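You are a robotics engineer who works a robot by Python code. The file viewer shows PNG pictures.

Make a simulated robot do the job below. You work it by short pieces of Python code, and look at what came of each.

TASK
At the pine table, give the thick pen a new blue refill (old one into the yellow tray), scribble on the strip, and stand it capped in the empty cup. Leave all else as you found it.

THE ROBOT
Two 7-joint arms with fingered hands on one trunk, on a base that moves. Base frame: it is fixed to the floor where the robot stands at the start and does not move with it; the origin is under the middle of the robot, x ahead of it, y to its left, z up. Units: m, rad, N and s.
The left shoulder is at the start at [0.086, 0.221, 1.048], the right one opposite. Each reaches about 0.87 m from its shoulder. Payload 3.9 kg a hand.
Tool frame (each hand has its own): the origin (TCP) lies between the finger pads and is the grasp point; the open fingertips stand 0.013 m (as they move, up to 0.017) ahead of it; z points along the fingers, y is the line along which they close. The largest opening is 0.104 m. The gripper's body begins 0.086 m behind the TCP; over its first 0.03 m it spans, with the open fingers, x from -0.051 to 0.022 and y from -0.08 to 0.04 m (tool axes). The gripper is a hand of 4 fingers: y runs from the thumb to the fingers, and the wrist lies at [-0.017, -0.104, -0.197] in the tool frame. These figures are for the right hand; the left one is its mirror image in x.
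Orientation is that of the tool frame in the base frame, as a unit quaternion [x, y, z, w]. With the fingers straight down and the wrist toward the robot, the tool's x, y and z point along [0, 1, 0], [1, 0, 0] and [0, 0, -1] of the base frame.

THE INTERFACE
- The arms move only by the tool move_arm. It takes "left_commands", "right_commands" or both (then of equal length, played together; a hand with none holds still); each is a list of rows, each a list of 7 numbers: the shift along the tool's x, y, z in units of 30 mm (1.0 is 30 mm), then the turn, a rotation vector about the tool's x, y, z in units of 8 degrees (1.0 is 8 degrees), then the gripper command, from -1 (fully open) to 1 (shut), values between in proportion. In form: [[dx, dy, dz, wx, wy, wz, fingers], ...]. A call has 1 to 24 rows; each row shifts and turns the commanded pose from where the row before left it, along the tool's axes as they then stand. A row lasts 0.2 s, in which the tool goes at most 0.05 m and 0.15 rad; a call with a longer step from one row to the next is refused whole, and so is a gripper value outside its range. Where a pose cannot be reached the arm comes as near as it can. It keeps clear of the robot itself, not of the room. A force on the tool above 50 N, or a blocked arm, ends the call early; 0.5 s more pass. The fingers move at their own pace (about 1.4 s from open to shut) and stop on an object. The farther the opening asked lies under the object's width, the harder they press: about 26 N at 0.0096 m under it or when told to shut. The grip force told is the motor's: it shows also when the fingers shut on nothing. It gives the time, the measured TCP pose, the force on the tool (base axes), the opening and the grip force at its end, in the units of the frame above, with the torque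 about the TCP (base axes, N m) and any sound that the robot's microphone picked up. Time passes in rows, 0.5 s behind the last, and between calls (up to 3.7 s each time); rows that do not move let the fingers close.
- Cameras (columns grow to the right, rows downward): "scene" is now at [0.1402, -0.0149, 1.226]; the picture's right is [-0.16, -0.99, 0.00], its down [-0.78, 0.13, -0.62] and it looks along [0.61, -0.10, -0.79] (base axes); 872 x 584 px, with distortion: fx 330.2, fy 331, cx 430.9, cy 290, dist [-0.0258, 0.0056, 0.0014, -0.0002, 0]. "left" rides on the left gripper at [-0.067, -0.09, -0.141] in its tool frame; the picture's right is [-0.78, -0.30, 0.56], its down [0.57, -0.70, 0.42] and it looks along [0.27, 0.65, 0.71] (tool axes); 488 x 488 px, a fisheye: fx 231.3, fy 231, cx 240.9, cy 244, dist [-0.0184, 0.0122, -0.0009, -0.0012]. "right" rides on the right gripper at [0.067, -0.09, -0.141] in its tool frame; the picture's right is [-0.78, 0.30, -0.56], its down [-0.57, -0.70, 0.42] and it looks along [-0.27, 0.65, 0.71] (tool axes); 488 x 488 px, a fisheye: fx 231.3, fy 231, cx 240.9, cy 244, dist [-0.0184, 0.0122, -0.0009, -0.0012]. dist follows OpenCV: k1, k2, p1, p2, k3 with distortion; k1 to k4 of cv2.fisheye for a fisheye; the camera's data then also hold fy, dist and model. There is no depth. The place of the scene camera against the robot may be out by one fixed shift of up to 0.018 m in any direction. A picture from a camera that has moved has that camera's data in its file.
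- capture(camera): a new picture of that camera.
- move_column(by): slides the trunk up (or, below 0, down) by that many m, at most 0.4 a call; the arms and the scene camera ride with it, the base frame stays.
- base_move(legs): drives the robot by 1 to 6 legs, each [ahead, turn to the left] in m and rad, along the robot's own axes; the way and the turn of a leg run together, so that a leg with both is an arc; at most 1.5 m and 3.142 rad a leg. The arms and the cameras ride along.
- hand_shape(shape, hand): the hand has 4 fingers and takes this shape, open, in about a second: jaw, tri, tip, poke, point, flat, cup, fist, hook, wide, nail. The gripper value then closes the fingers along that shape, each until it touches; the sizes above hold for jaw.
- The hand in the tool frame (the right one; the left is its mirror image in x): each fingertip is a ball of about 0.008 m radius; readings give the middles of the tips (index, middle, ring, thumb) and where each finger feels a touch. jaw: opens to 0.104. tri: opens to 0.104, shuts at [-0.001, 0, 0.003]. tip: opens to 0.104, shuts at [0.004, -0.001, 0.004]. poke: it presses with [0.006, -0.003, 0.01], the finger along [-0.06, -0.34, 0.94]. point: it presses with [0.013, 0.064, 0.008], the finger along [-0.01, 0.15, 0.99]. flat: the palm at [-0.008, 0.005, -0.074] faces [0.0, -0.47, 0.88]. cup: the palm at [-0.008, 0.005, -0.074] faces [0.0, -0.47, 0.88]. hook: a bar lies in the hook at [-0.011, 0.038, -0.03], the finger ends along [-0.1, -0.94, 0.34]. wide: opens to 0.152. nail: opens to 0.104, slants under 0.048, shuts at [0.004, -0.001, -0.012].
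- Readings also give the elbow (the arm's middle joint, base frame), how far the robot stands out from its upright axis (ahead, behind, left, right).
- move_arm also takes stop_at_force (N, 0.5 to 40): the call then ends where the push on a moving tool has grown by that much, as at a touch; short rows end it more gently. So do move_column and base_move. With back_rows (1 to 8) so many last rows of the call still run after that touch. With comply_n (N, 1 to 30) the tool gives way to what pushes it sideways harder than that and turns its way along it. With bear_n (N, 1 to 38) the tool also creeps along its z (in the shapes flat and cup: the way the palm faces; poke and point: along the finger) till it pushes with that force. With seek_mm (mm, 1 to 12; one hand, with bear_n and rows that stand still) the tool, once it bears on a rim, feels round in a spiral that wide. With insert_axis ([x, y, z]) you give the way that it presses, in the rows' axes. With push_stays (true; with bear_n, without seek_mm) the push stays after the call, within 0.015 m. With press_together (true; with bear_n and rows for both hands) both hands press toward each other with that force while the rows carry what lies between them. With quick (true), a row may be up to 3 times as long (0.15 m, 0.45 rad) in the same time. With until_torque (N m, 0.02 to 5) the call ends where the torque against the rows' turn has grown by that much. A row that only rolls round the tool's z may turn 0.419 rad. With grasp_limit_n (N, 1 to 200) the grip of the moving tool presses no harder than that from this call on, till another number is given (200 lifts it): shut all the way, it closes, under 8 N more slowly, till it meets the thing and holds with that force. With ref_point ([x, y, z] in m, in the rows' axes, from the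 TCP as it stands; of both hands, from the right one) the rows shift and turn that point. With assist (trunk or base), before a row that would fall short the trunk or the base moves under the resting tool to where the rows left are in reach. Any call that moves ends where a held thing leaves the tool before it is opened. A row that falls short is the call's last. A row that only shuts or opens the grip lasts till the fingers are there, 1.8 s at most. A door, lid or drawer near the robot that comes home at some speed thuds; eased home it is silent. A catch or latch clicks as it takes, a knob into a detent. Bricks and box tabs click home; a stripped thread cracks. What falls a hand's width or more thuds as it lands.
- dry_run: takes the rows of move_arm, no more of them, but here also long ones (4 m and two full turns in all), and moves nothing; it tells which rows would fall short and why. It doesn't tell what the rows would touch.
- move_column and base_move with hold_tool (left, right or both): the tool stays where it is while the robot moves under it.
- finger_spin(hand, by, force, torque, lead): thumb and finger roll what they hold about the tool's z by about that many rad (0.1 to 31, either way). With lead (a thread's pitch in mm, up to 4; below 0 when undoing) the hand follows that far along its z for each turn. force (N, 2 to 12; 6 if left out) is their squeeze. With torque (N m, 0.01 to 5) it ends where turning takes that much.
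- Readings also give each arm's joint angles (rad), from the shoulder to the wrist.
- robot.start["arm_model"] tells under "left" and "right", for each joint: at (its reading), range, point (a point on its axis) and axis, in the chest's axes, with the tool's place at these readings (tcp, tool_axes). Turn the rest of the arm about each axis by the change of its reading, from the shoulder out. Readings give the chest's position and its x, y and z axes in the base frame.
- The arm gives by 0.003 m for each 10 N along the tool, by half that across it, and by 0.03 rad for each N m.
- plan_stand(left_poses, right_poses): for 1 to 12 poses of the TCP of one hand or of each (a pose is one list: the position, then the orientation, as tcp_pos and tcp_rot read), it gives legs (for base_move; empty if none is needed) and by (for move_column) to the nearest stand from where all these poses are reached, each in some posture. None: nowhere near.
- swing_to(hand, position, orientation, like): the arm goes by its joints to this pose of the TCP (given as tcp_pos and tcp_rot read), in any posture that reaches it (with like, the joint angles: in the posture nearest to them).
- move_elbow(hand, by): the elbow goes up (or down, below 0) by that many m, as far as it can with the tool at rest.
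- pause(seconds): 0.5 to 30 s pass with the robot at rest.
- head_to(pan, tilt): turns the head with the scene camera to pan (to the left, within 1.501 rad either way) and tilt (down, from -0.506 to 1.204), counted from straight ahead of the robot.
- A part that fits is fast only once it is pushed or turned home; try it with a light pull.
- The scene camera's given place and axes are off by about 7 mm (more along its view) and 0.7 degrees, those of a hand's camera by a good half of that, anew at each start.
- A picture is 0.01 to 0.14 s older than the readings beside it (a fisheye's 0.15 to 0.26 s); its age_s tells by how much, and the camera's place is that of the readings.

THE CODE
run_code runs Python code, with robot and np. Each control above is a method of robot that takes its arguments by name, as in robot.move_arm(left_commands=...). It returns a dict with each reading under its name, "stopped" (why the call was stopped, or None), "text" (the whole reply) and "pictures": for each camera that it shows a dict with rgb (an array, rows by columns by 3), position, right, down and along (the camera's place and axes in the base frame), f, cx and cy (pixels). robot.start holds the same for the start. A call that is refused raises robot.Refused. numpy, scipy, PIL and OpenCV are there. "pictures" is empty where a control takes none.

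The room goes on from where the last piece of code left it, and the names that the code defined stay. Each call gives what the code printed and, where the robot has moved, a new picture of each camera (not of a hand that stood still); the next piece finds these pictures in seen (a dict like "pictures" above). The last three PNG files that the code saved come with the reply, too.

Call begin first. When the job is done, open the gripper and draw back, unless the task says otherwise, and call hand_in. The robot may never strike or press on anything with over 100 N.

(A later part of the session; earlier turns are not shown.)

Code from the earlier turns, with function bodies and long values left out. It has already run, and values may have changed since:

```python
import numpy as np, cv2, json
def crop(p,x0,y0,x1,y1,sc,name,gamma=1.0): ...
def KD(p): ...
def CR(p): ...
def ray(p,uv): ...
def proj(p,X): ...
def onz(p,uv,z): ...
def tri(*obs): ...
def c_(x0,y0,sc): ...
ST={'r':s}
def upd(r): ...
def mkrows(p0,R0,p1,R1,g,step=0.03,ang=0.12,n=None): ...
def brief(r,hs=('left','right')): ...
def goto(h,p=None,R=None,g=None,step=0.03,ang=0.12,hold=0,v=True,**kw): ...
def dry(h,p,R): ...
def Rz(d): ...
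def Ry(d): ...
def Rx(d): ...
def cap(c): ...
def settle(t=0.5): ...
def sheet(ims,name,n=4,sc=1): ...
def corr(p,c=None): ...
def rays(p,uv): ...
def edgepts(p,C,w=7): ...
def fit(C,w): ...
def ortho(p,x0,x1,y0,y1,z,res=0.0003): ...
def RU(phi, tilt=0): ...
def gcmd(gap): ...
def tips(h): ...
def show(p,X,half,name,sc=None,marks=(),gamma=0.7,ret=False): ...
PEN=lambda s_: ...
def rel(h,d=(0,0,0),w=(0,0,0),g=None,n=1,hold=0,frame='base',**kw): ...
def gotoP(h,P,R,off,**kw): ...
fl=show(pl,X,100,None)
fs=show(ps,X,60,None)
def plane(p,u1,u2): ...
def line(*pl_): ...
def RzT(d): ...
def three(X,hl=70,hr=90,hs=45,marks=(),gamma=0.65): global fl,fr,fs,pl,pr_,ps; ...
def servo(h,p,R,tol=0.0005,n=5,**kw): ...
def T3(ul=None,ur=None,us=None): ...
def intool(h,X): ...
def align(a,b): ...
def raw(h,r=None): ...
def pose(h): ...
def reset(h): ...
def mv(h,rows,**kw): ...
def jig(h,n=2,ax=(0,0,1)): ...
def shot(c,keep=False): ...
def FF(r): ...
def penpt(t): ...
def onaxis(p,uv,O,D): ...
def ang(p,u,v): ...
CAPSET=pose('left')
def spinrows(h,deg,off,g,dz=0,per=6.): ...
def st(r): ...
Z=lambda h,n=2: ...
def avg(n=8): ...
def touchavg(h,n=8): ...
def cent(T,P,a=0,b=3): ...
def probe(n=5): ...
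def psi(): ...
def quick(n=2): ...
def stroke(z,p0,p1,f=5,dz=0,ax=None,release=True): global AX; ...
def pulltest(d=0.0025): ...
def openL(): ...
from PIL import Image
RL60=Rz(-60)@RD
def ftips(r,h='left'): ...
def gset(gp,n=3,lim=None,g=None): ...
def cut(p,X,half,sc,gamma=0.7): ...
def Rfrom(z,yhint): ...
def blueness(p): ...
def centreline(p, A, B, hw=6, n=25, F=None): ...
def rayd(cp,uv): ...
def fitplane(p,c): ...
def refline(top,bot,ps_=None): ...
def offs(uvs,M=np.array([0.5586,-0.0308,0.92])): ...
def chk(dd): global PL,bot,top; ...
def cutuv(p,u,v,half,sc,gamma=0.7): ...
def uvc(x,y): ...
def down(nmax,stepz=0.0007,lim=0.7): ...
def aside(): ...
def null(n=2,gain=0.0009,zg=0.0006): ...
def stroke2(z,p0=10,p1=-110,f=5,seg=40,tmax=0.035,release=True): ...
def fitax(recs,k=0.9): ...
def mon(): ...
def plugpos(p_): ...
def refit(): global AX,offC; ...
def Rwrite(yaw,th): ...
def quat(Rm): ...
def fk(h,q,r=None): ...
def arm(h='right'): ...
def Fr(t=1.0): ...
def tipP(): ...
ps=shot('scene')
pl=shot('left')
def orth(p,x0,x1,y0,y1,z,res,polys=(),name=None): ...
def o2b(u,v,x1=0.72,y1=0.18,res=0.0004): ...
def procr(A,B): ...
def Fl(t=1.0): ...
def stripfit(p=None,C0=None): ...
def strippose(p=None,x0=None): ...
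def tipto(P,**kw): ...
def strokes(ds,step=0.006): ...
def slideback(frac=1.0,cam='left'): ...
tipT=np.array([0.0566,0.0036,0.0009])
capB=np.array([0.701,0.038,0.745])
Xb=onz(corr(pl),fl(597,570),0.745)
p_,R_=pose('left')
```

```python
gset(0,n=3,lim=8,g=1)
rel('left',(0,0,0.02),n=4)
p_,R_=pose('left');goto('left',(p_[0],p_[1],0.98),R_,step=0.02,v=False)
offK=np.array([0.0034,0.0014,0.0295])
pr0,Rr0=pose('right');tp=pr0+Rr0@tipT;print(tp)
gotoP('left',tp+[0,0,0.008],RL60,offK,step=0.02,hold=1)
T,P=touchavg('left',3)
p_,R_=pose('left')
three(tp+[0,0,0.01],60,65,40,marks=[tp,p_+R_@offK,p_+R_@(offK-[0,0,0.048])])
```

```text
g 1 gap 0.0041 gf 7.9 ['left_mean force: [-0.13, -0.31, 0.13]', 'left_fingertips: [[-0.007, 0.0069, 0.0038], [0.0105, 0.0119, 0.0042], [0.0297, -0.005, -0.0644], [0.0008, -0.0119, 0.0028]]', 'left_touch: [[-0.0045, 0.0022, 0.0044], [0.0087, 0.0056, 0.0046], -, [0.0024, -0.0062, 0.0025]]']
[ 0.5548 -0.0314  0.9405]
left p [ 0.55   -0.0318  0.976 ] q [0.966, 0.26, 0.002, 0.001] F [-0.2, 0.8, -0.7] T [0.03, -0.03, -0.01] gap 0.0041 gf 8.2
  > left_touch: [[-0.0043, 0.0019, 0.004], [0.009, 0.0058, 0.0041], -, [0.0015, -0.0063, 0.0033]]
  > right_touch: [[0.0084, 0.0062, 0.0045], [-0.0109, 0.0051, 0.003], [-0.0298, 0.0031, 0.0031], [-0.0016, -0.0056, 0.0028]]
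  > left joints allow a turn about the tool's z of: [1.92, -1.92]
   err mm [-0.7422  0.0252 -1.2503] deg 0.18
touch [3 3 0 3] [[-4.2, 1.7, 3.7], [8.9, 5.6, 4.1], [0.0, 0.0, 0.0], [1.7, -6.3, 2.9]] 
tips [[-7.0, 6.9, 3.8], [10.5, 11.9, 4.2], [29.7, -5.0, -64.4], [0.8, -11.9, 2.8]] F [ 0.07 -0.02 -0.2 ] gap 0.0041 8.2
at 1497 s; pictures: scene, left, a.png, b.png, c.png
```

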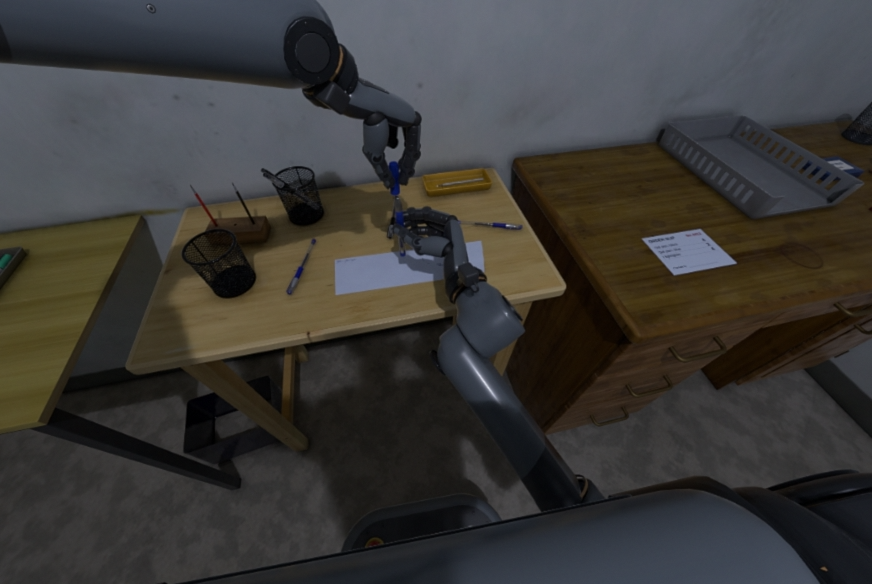

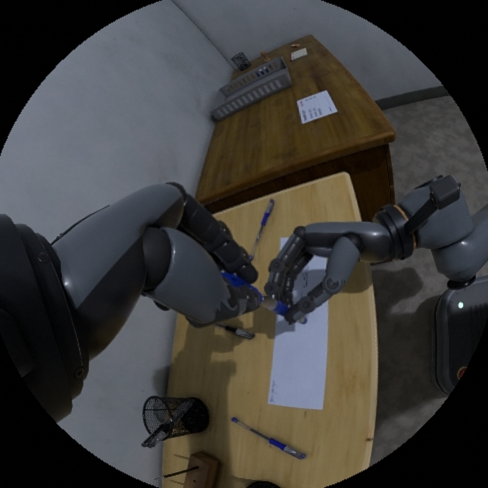

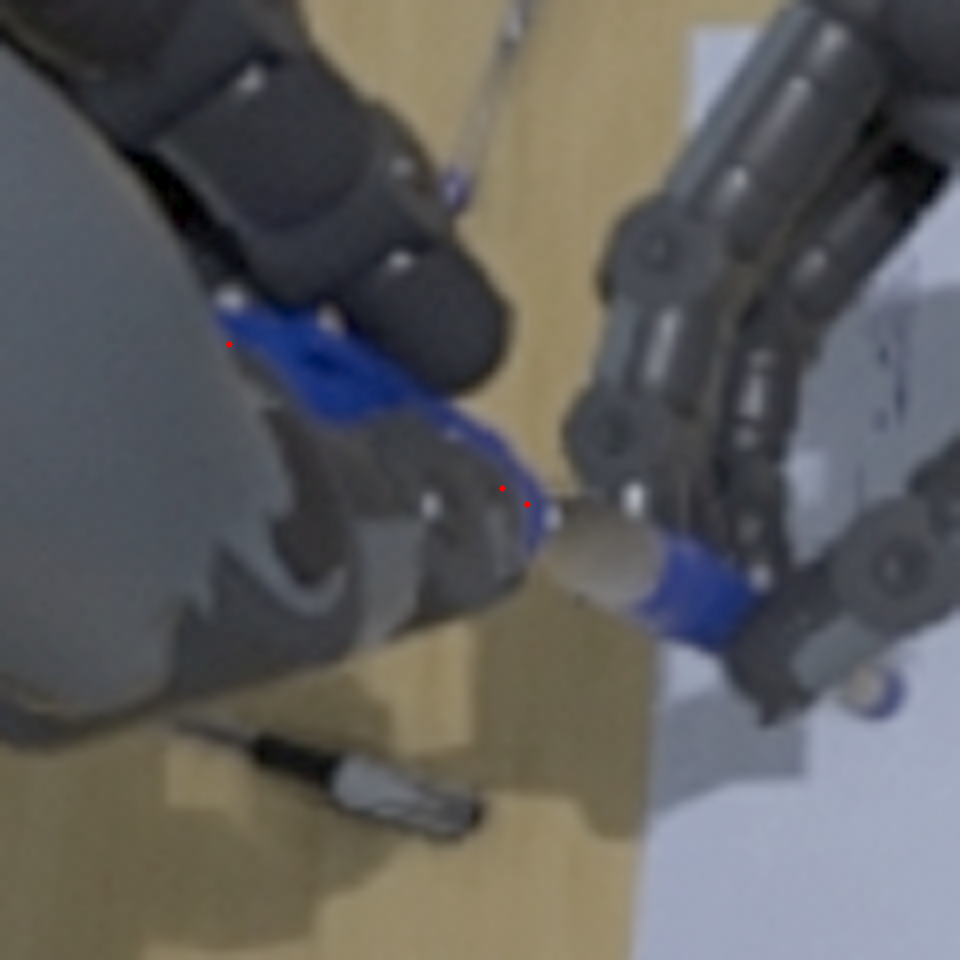

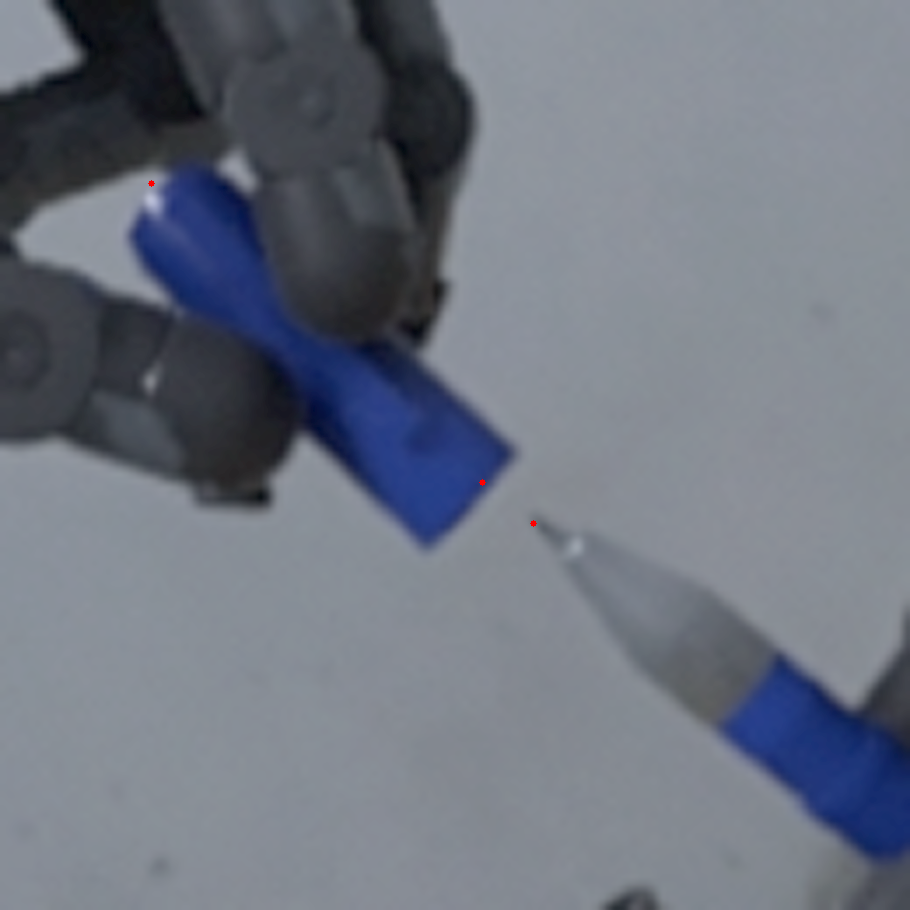

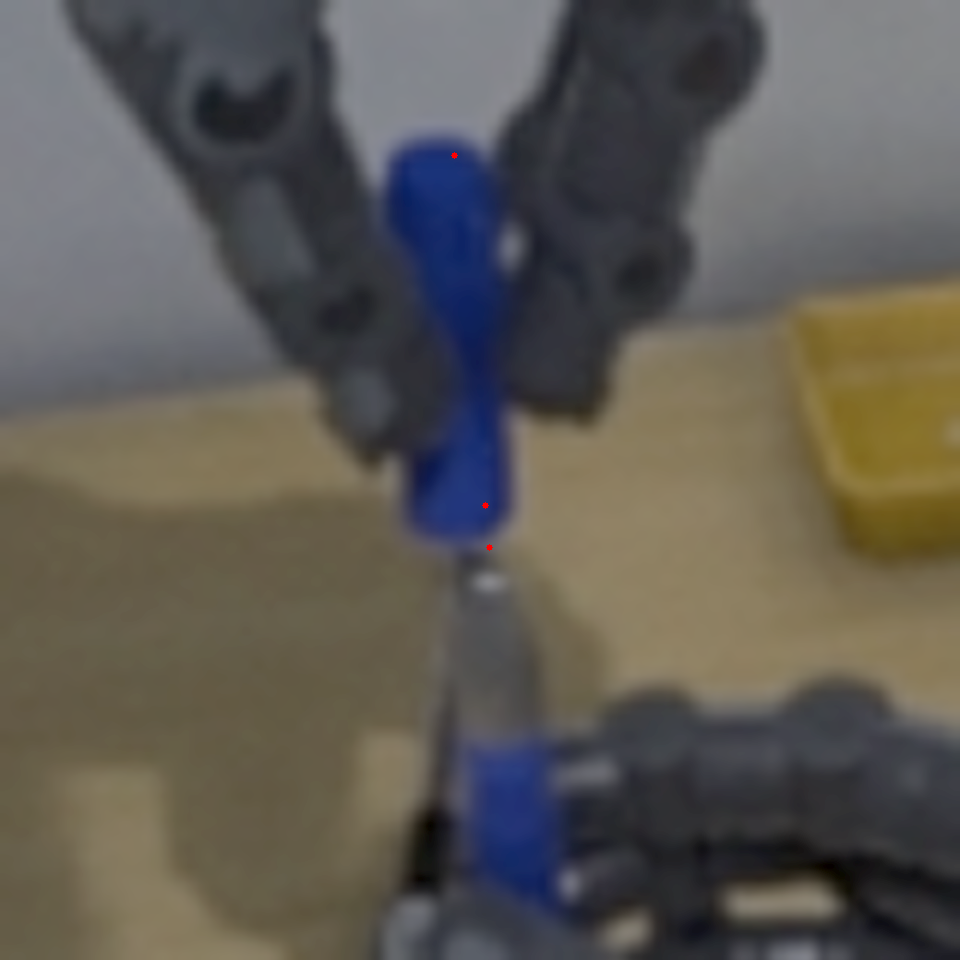

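```python
for nm,u in dict(mouth=(None,(470,500),(457,505)),mouthL=((497,503),(470,500),None),top=(None,(168,203),(440,175)),tip=(None,(533,517),(481,556)),sl=(None,(752,690),(508,742)),slL=((655,578),(752,690),None)).items():
    X,e=T3(*u);print(nm,X.round(4),e)
print(p_+R_@offK)
```

```text
mouth [ 0.5556 -0.0281  0.9469] [0.3 0.3]
mouthL [ 0.5543 -0.0293  0.9472] [0.5 0.5]
top [ 0.5551 -0.03    0.9925] [0.5 0.5]
tip [ 0.5545 -0.031   0.9403] [1. 1.]
sl [ 0.5543 -0.0323  0.9111] [1. 1.]
slL [ 0.5544 -0.0312  0.9108] [2. 2.]
[ 0.5542 -0.0313  0.9473]
at 1497 s; pictures: none, as the robot has not moved
```

```python
rel('left',(0.0003,-0.0028,0),n=2)
def mouthz(): 
    p_,R_=pose('left');return (p_+R_@offK)[2]
F,t,nt=quick(2);print(F.round(2));Fq0=F.copy()
for k in range(7):
    rel('left',(0,0,-0.004),n=2)
    F,t,nt=quick(1);print(round(mouthz(),4),F.round(2),nt)
    if np.abs(F).max()>0.9:break
p_,R_=pose('left')
three(np.array([0.5545,-0.031,0.925]),60,65,40)
```

```text
[ 0.08 -0.18  0.15]
0.9433 [0.03 0.12 0.09] 3
0.9394 [-0.06  0.02 -0.17] 3
0.9355 [0.2  0.13 0.09] 3
0.9316 [ 0.48  0.08 -0.09] 3
0.9279 [ 0.24 -0.08  0.06] 3
0.9236 [ 0.18 -0.12  0.4 ] 3
0.9196 [-0.07  0.18  0.06] 3
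at 1507 s; pictures: scene, left, a.png, b.png, c.png
```

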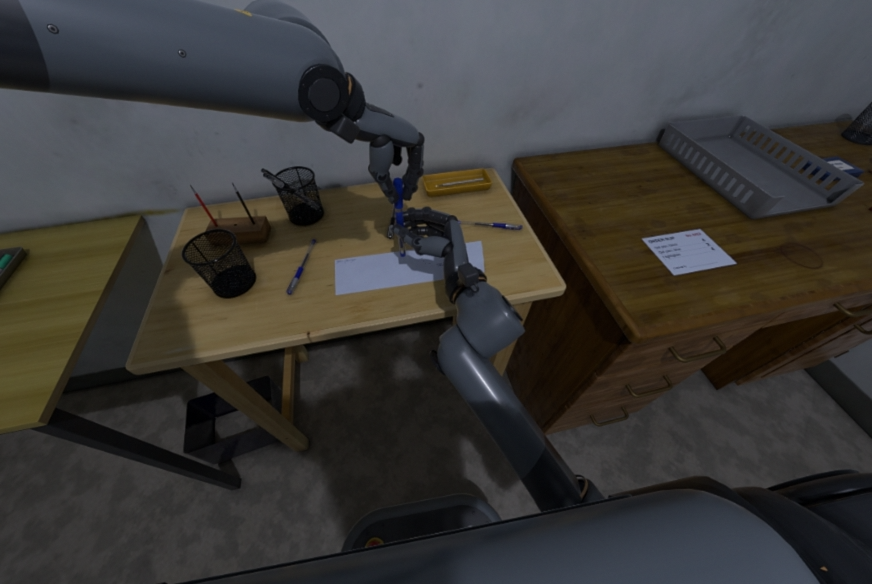

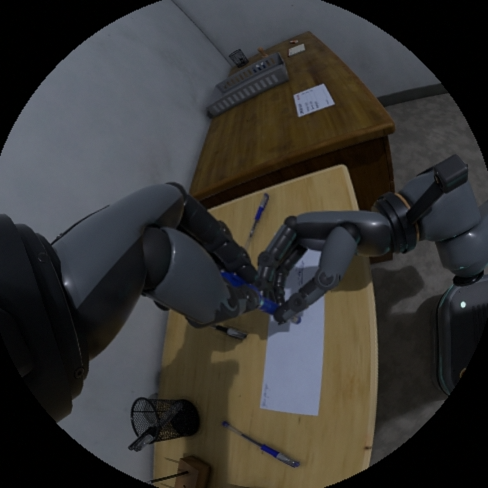

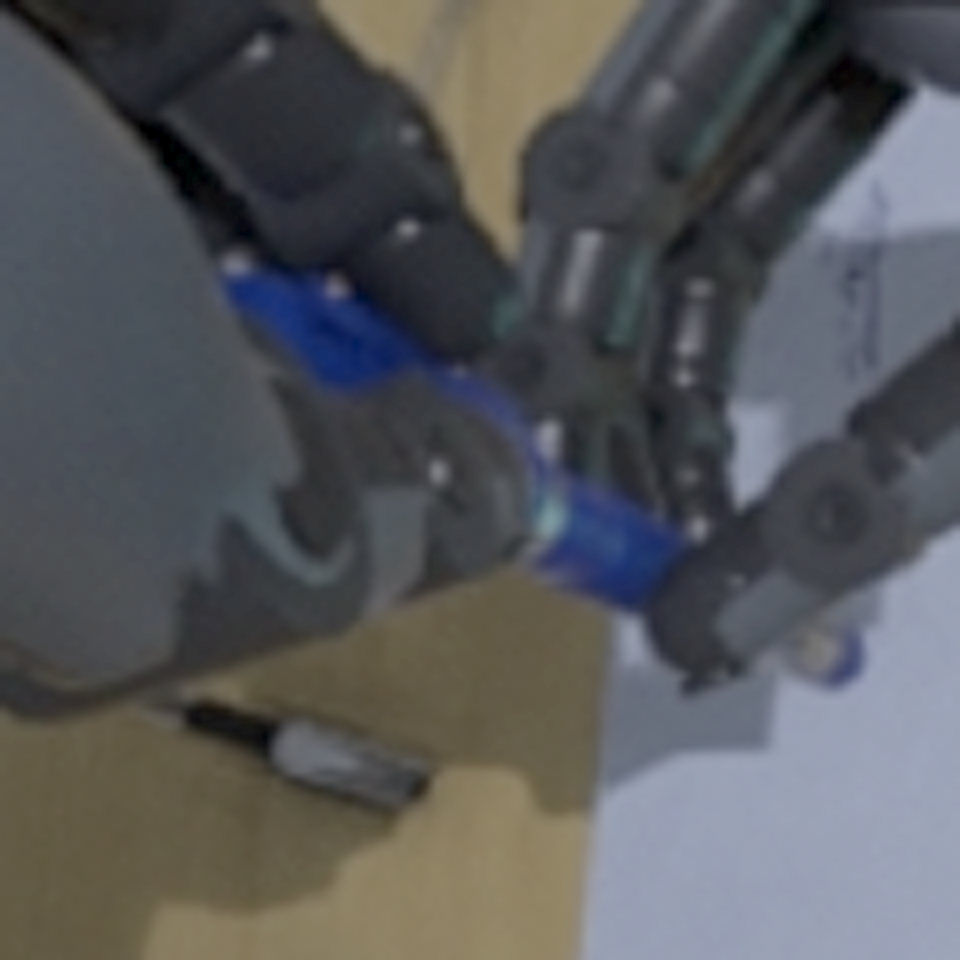

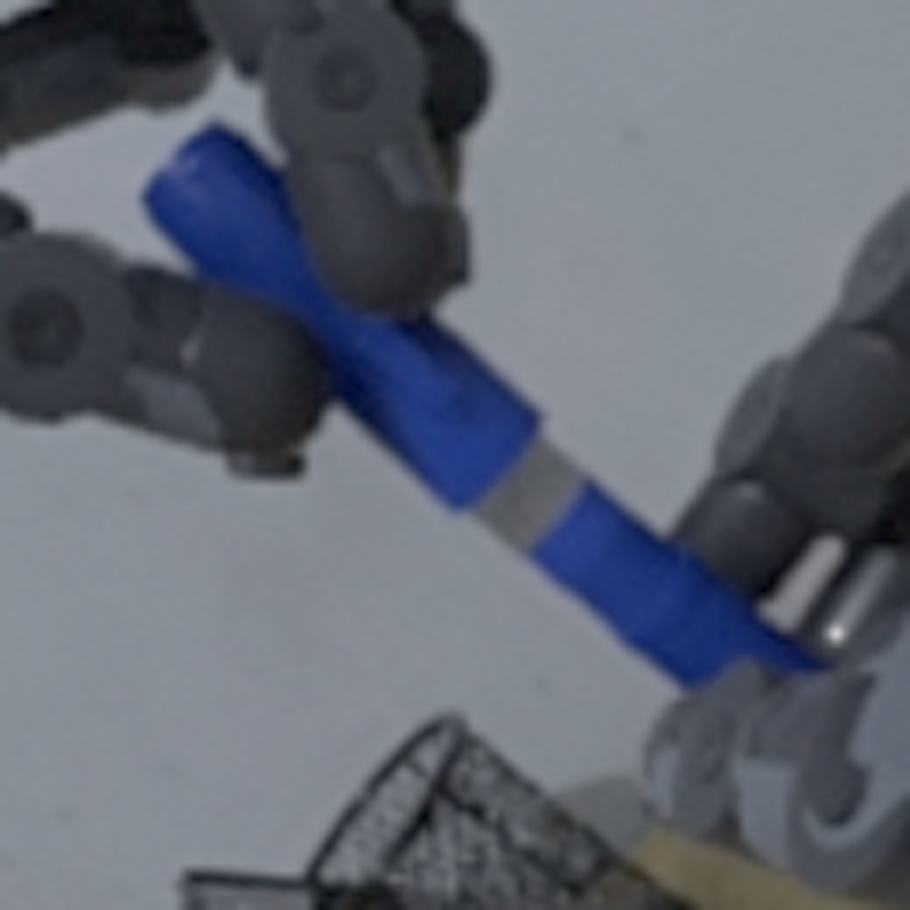

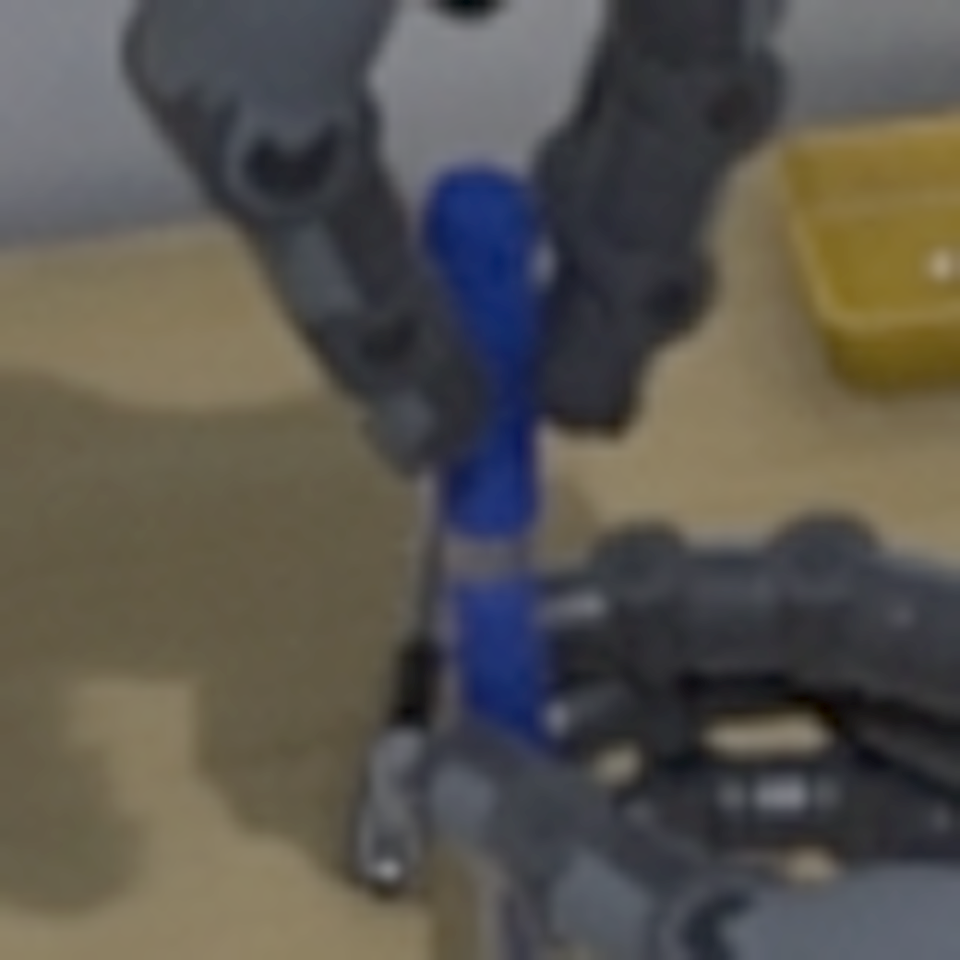

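```python
def heard(r): return [l for l in r['text'].split('\n') if 'heard' in l or 'sound' in l]
for k in range(14):
    st=0.002 if mouthz()>0.903 else 0.001
    r=rel('left',(0,0,-st),n=1);h_=heard(r)
    F,t,nt=quick(2);print(round(mouthz(),4),F.round(2),nt,h_,heard(ST['r']))
    if np.abs(F[:2]).max()>0.35: rel('left',np.r_[np.clip(F[:2]*0.0008,-0.0007,0.0007),0],n=1)
    if F[2]>1.5:break
print(plugpos(shot('right')))
three(np.array([0.5545,-0.031,0.91]),60,65,40)
```

```text
0.9177 [ 0.16 -0.05  0.15] 3 [] []
0.9156 [-0.02  0.11  0.05] 3 [] []
0.9137 [-0.04  0.01  0.14] 3 [] []
0.9115 [-0.01  0.14  0.04] 3 [] []
0.9095 [ 0.04 -0.11  0.12] 3 [] []
0.9076 [-0.06  0.24  0.14] 3 [] []
0.9057 [-0.13  0.08  0.11] 3 [] []
0.9037 [0.02 0.18 0.16] 3 [] []
0.9016 [ 0.5  -0.19  0.26] 3 [] []
0.901 [ 0.07 -0.08 -0.04] 3 [] []
0.8999 [-0.4   0.21  0.2 ] 3 [] []
0.8987 [0.16 0.11 0.03] 3 [] []
0.8979 [0.06 0.1  0.01] 3 [] []
0.8969 [ 0.22 -0.24  1.3 ] 3 [] []
[294.0668 336.0481]
at 1530 s; pictures: scene, left, a.png, b.png, c.png
```

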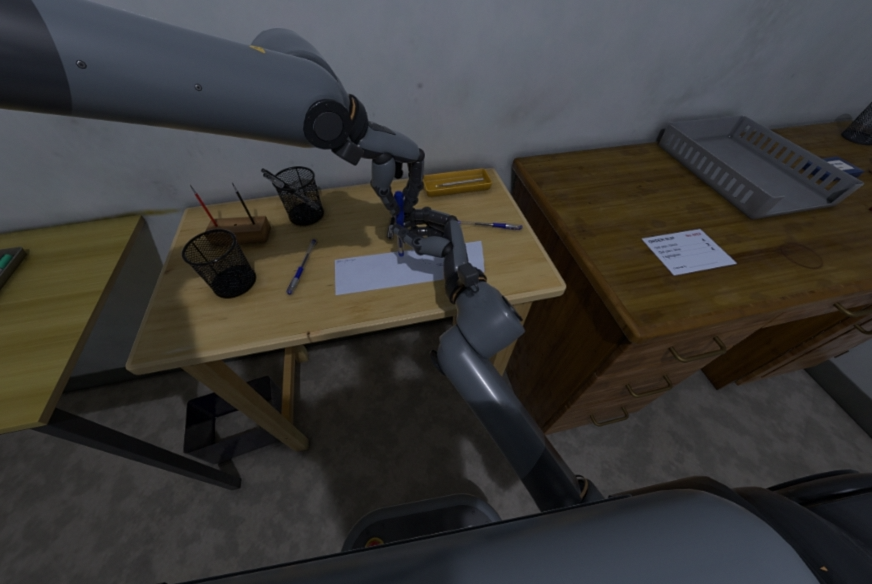

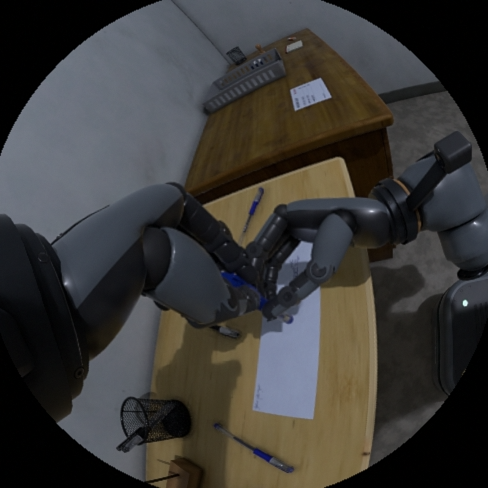

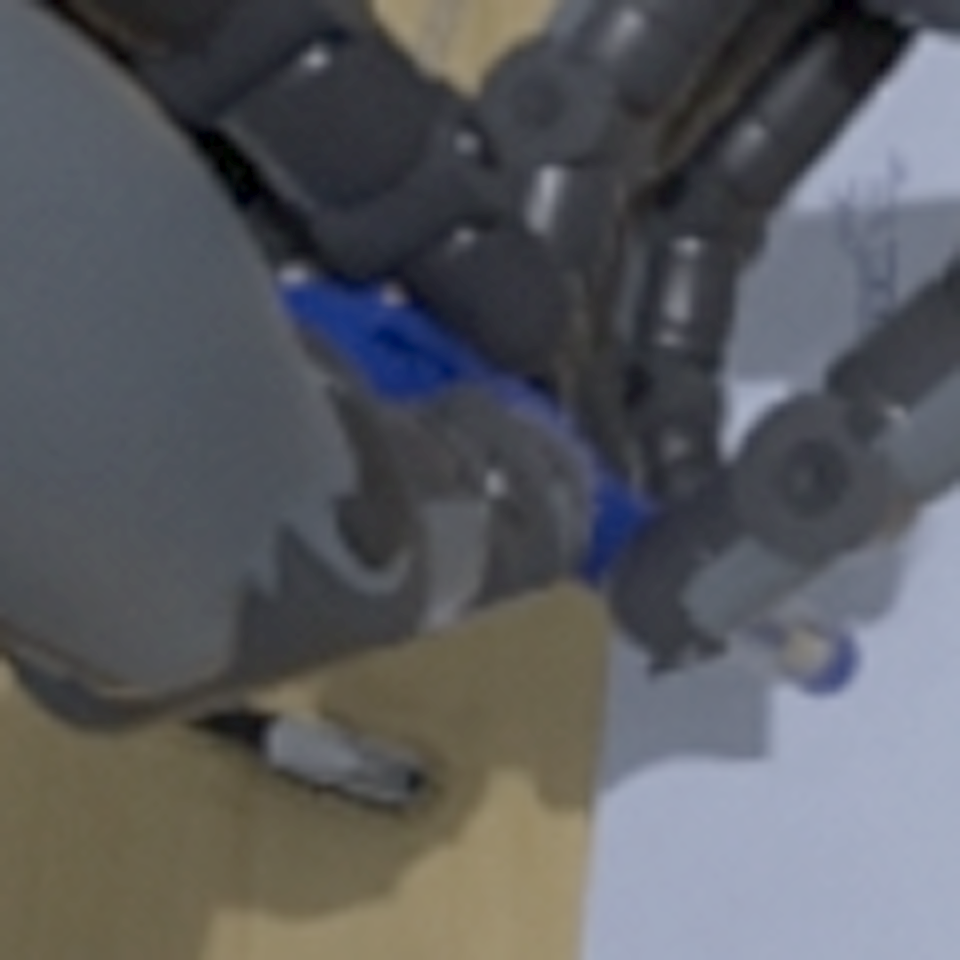

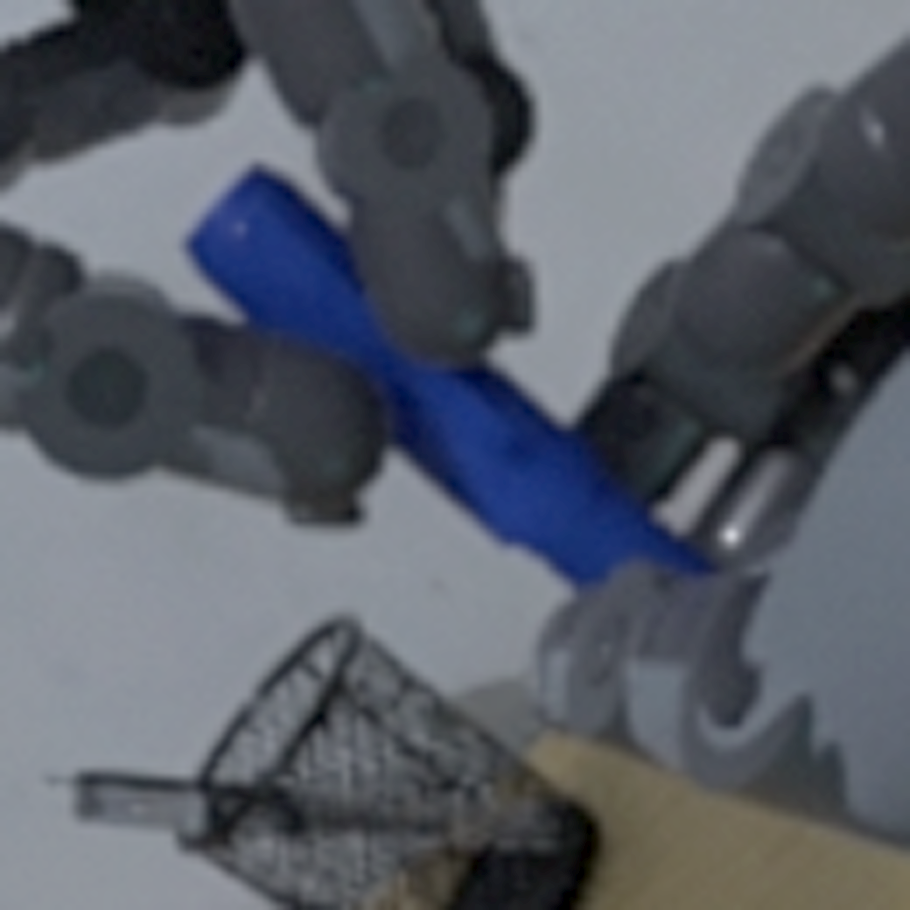

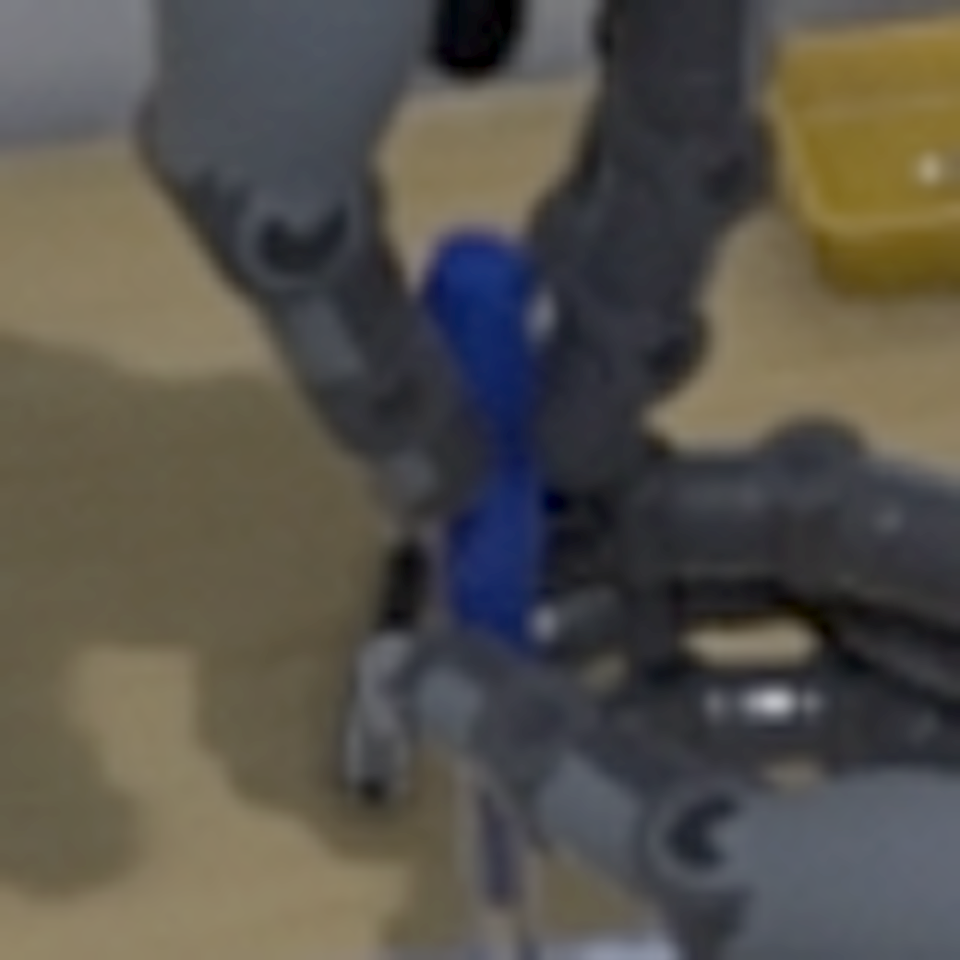

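```python
r=gset(0,n=3,lim=13,g=1);print(r['right_touch'],heard(r))
F,t,nt=quick(1);print(F.round(2))
for k in range(9):
    r=rel('left',(0,0,-0.0008),n=1);h_=heard(r)
    F,t,nt=quick(1);h_+=heard(ST['r']);print(round(mouthz(),4),F.round(2),nt,h_,ST['r']['left_finger_gap'],plugpos(shot('right')).round(1))
    if h_ or F[2]>10:break
print(ST['r']['text'])
three(np.array([0.5545,-0.031,0.91]),60,65,40)
```

```text
g 1 gap 0.0045 gf 13.5 ['left_mean force: [0.09, -0.05, 1.69]', 'left_fingertips: [[-0.0075, 0.0057, 0.0027], [0.0103, 0.0113, 0.0027], [0.0297, -0.005, -0.0644], [0.0008, -0.0127, 0.0027]]', 'left_touch: [[-0.0035, 0.0025, 0.0028], [0.0096, 0.0057, 0.0039], -, [0.0025, -0.0058, 0.0033]]']
[[0.008, 0.0068, 0.0034], [-0.0108, 0.0051, 0.0035], [-0.0291, 0.0018, 0.0036], [-0.0009, -0.0067, 0.0025]] []
[-0.12 -0.1   1.67]
0.8962 [-0.24  0.23  2.26] 3 [] 0.004 [294.3 336.3]
0.8955 [-0.7   0.2   3.44] 3 [] 0.0041 [294.5 336.3]
0.8947 [-0.56  0.27  3.08] 3 [] 0.004 [294.2 335.9]
0.8941 [-0.56 -0.06  3.26] 3 [] 0.004 [294.1 335.8]
0.8936 [-0.75  0.38  4.14] 3 [] 0.0041 [294.2 336. ]
0.8929 [-1.54  0.66  5.63] 3 [] 0.0041 [294.4 335.7]
0.8924 [-1.31  0.64  6.11] 3 [] 0.0041 [294.3 335.7]
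0.8919 [-0.92  0.48  6.74] 3 [] 0.0042 [294.1 335.9]
0.8914 [-0.94  0.64  6.6 ] 3 [] 0.0035 [294.  337.2]
time: 1539.5
left_tcp_pos: [0.5534, -0.0364, 0.922]
left_tcp_rot: [0.966, 0.26, 0.002, 0.003]
left_contact_force: [-0.7, 0.5, 7.0]
left_mean force: [-0.87, 0.64, 6.49]
left_torque: [0.0, -0.02, -0.03]
left_finger_gap: 0.0035
left_grip_force: 13.1
left_shape: tri
left_fingertips: [[-0.0061, 0.0046, 0.003], [0.011, 0.0112, 0.0041], [0.0297, -0.005, -0.0644], [-0.0014, -0.0099, 0.0016]]
left_touch: [[-0.0036, 0.0046, 0.0031], [0.0091, 0.006, 0.0033], -, [0.0023, -0.0055, 0.0035]]
left_joint angles: [2.166, 0.929, -1.953, 1.93, 2.026, -0.485, 0.171]
left_elbow: [0.2998, 0.3154, 1.242]
right_tcp_pos: [0.5552, -0.0337, 0.8831]
right_tcp_rot: [0.612, 0.362, 0.638, -0.296]
right_contact_force: [0.2, -0.5, -5.5]
right_mean force: [1.01, -0.64, -6.72]
right_torque: [0.04, 0.09, 0.0]
right_finger_gap: 0.0055
right_grip_force: 14.8
right_shape: jaw
right_fingertips: [[0.0074, 0.012, 0.0041], [-0.0113, 0.012, 0.0045], [-0.0301, 0.0081, 0.0004], [0.0, -0.012, 0.0028]]
right_touch: [[0.0088, 0.0086, 0.004], [-0.0108, 0.0057, 0.0029], [-0.0292, 0.0034, 0.0039], [-0.0009, -0.0056, 0.0029]]
right_joint angles: [-0.157, 0.129, -0.51, 2.066, -0.557, -0.298, 2.053]
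right_elbow: [0.0501, -0.2458, 0.7494]
trunk travel left (down, up): [-0.494, 0.446]
robot x, y, heading: [0.0009, 0.0024, 0.004]
stands out: [0.61, 0.235, 0.389, 0.312]
chest position: [0.0011, 0.0002, 1.0422]
chest axes: [[1.0, 0.0026, -0.0002], [-0.0026, 1.0, 0.0], [0.0002, 0.0, 1.0]]
head pan, tilt: [-0.164, 0.906]
at 1540 s; pictures: scene, left, a.png, b.png, c.png
```

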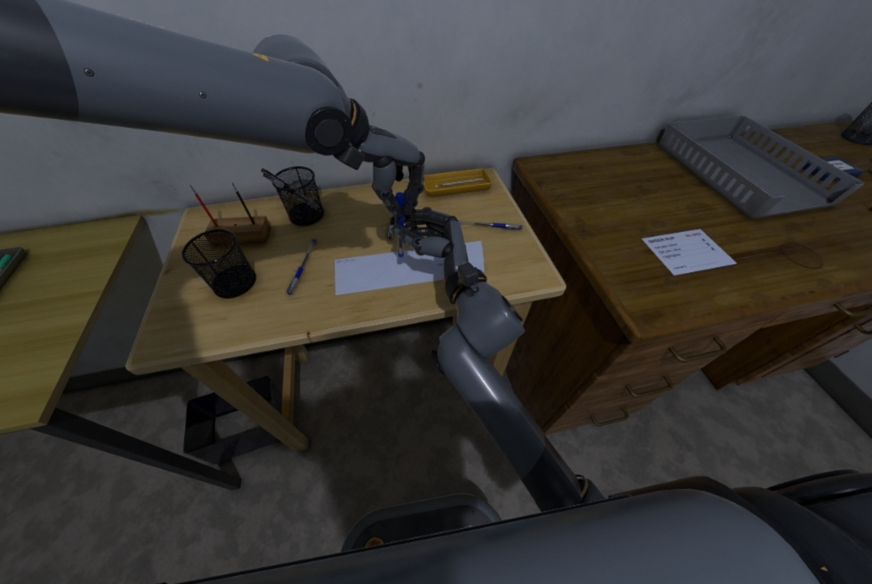

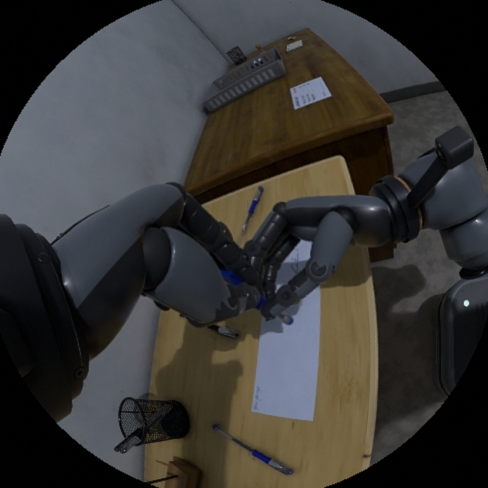

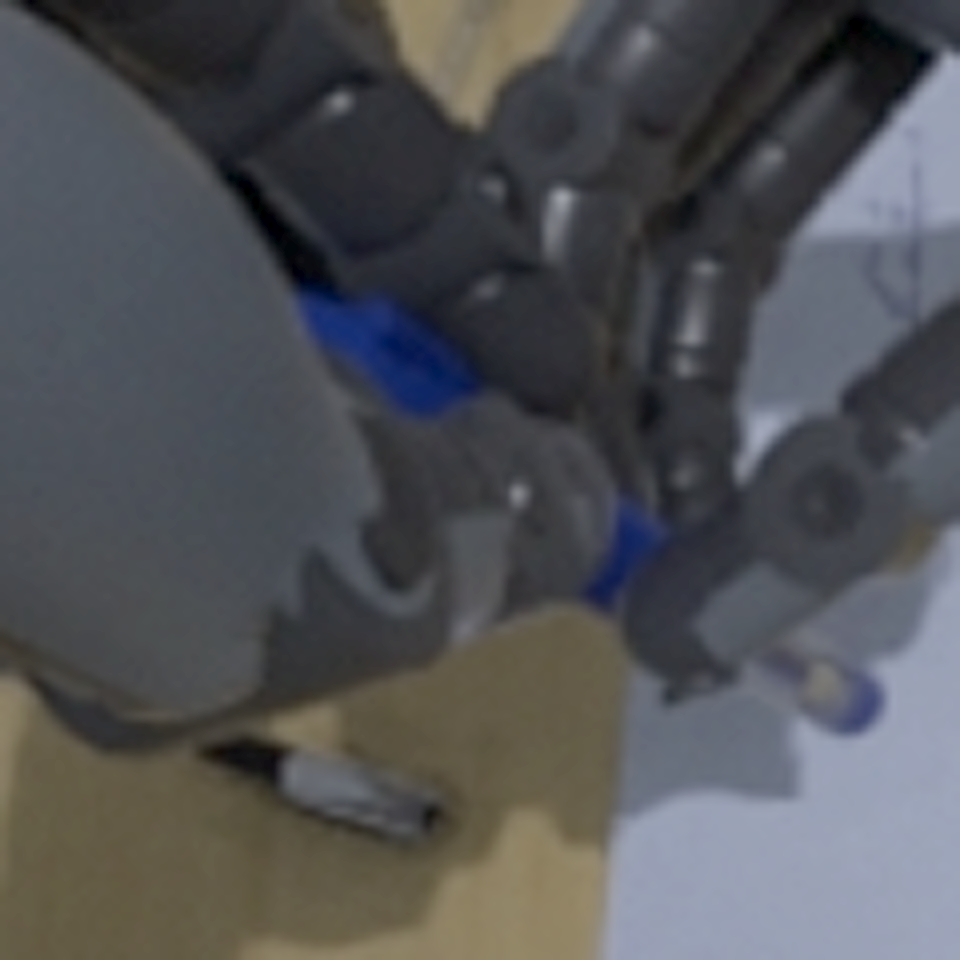

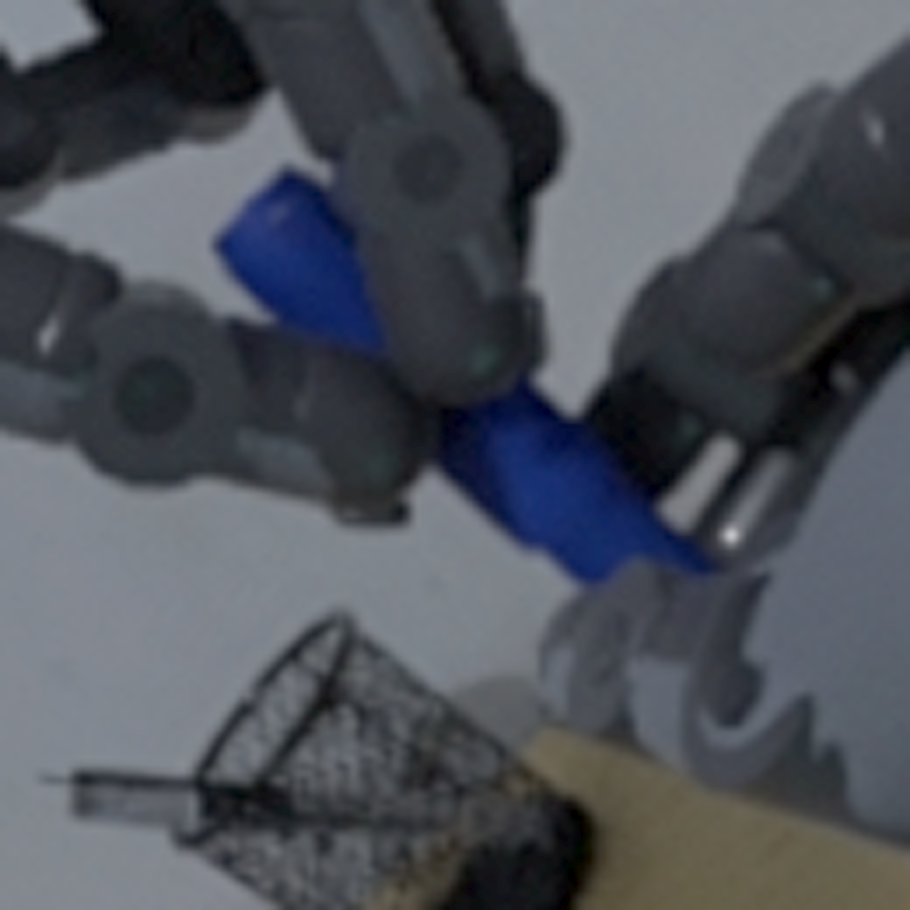

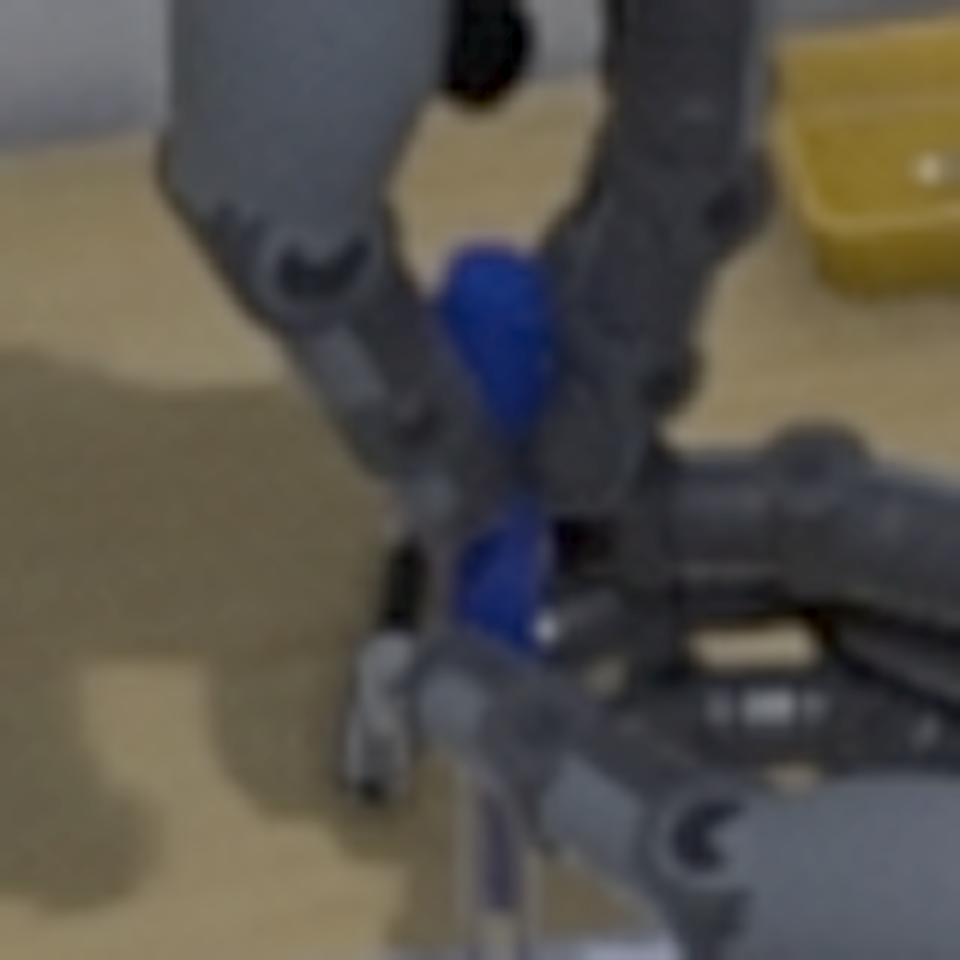

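```python
for k in range(14):
    r=rel('left',(0,0,0.0008),n=1);h_=heard(r)
    F,t,nt=quick(1);h_+=heard(ST['r']);print(round(mouthz(),4),F.round(2),nt,h_,ST['r']['left_finger_gap'],plugpos(shot('right')).round(1))
    if F[2]<-2.8:break
print(ST['r']['left_touch'],ST['r']['left_fingertips'],ST['r']['right_touch'])
three(np.array([0.5545,-0.031,0.91]),60,65,40)
```

```text
0.8922 [-0.25  0.28  5.72] 3 [] 0.0054 [293.6 336.8]
0.8928 [-0.42  0.02  5.11] 3 [] 0.0049 [294.3 337. ]
0.8935 [-0.12 -0.2   3.91] 3 [] 0.0049 [294.  336.6]
0.8941 [-0.38 -0.14  3.68] 3 [] 0.0049 [294.1 336.7]
0.8946 [ 0.37 -0.28  2.67] 3 [] 0.0049 [293.9 336.3]
0.8951 [ 0.08 -0.11  2.02] 3 [] 0.0049 [294.1 336.3]
0.8957 [0.22 0.17 0.14] 3 [] 0.0049 [294.5 335.7]
0.8964 [ 0.22  0.01 -1.  ] 3 [] 0.0049 [294.7 335.8]
0.8972 [-0.1   0.3  -0.01] 3 [] 0.0048 [294.7 335.2]
0.8976 [-0.36 -0.21 -0.19] 3 [] 0.0048 [294.8 335.3]
0.8982 [ 0.42  0.11 -0.45] 3 [] 0.0048 [294.6 334.8]
0.8989 [ 0.07 -0.36 -0.29] 3 [] 0.0048 [294.6 334.8]
0.8997 [ 0.12 -0.11 -0.18] 3 [] 0.0048 [294.7 334.7]
0.9004 [-0.1  -0.1   0.24] 3 [] 0.0032 [295.7 335.2]
[[-0.002, 0.0047, 0.0034], [0.0092, 0.007, 0.0033], None, [0.0014, -0.0056, 0.0026]] [[-0.0074, 0.0034, 0.0032], [0.011, 0.0112, 0.0041], [0.0297, -0.005, -0.0644], [-0.0008, -0.01, 0.0031]] [[0.008, 0.0071, 0.0044], [-0.0114, 0.0066, 0.0025], [-0.0301, 0.0023, 0.003], [0.0002, -0.0063, 0.0026]]
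at 1553 s; pictures: scene, left, a.png, b.png, c.png
```

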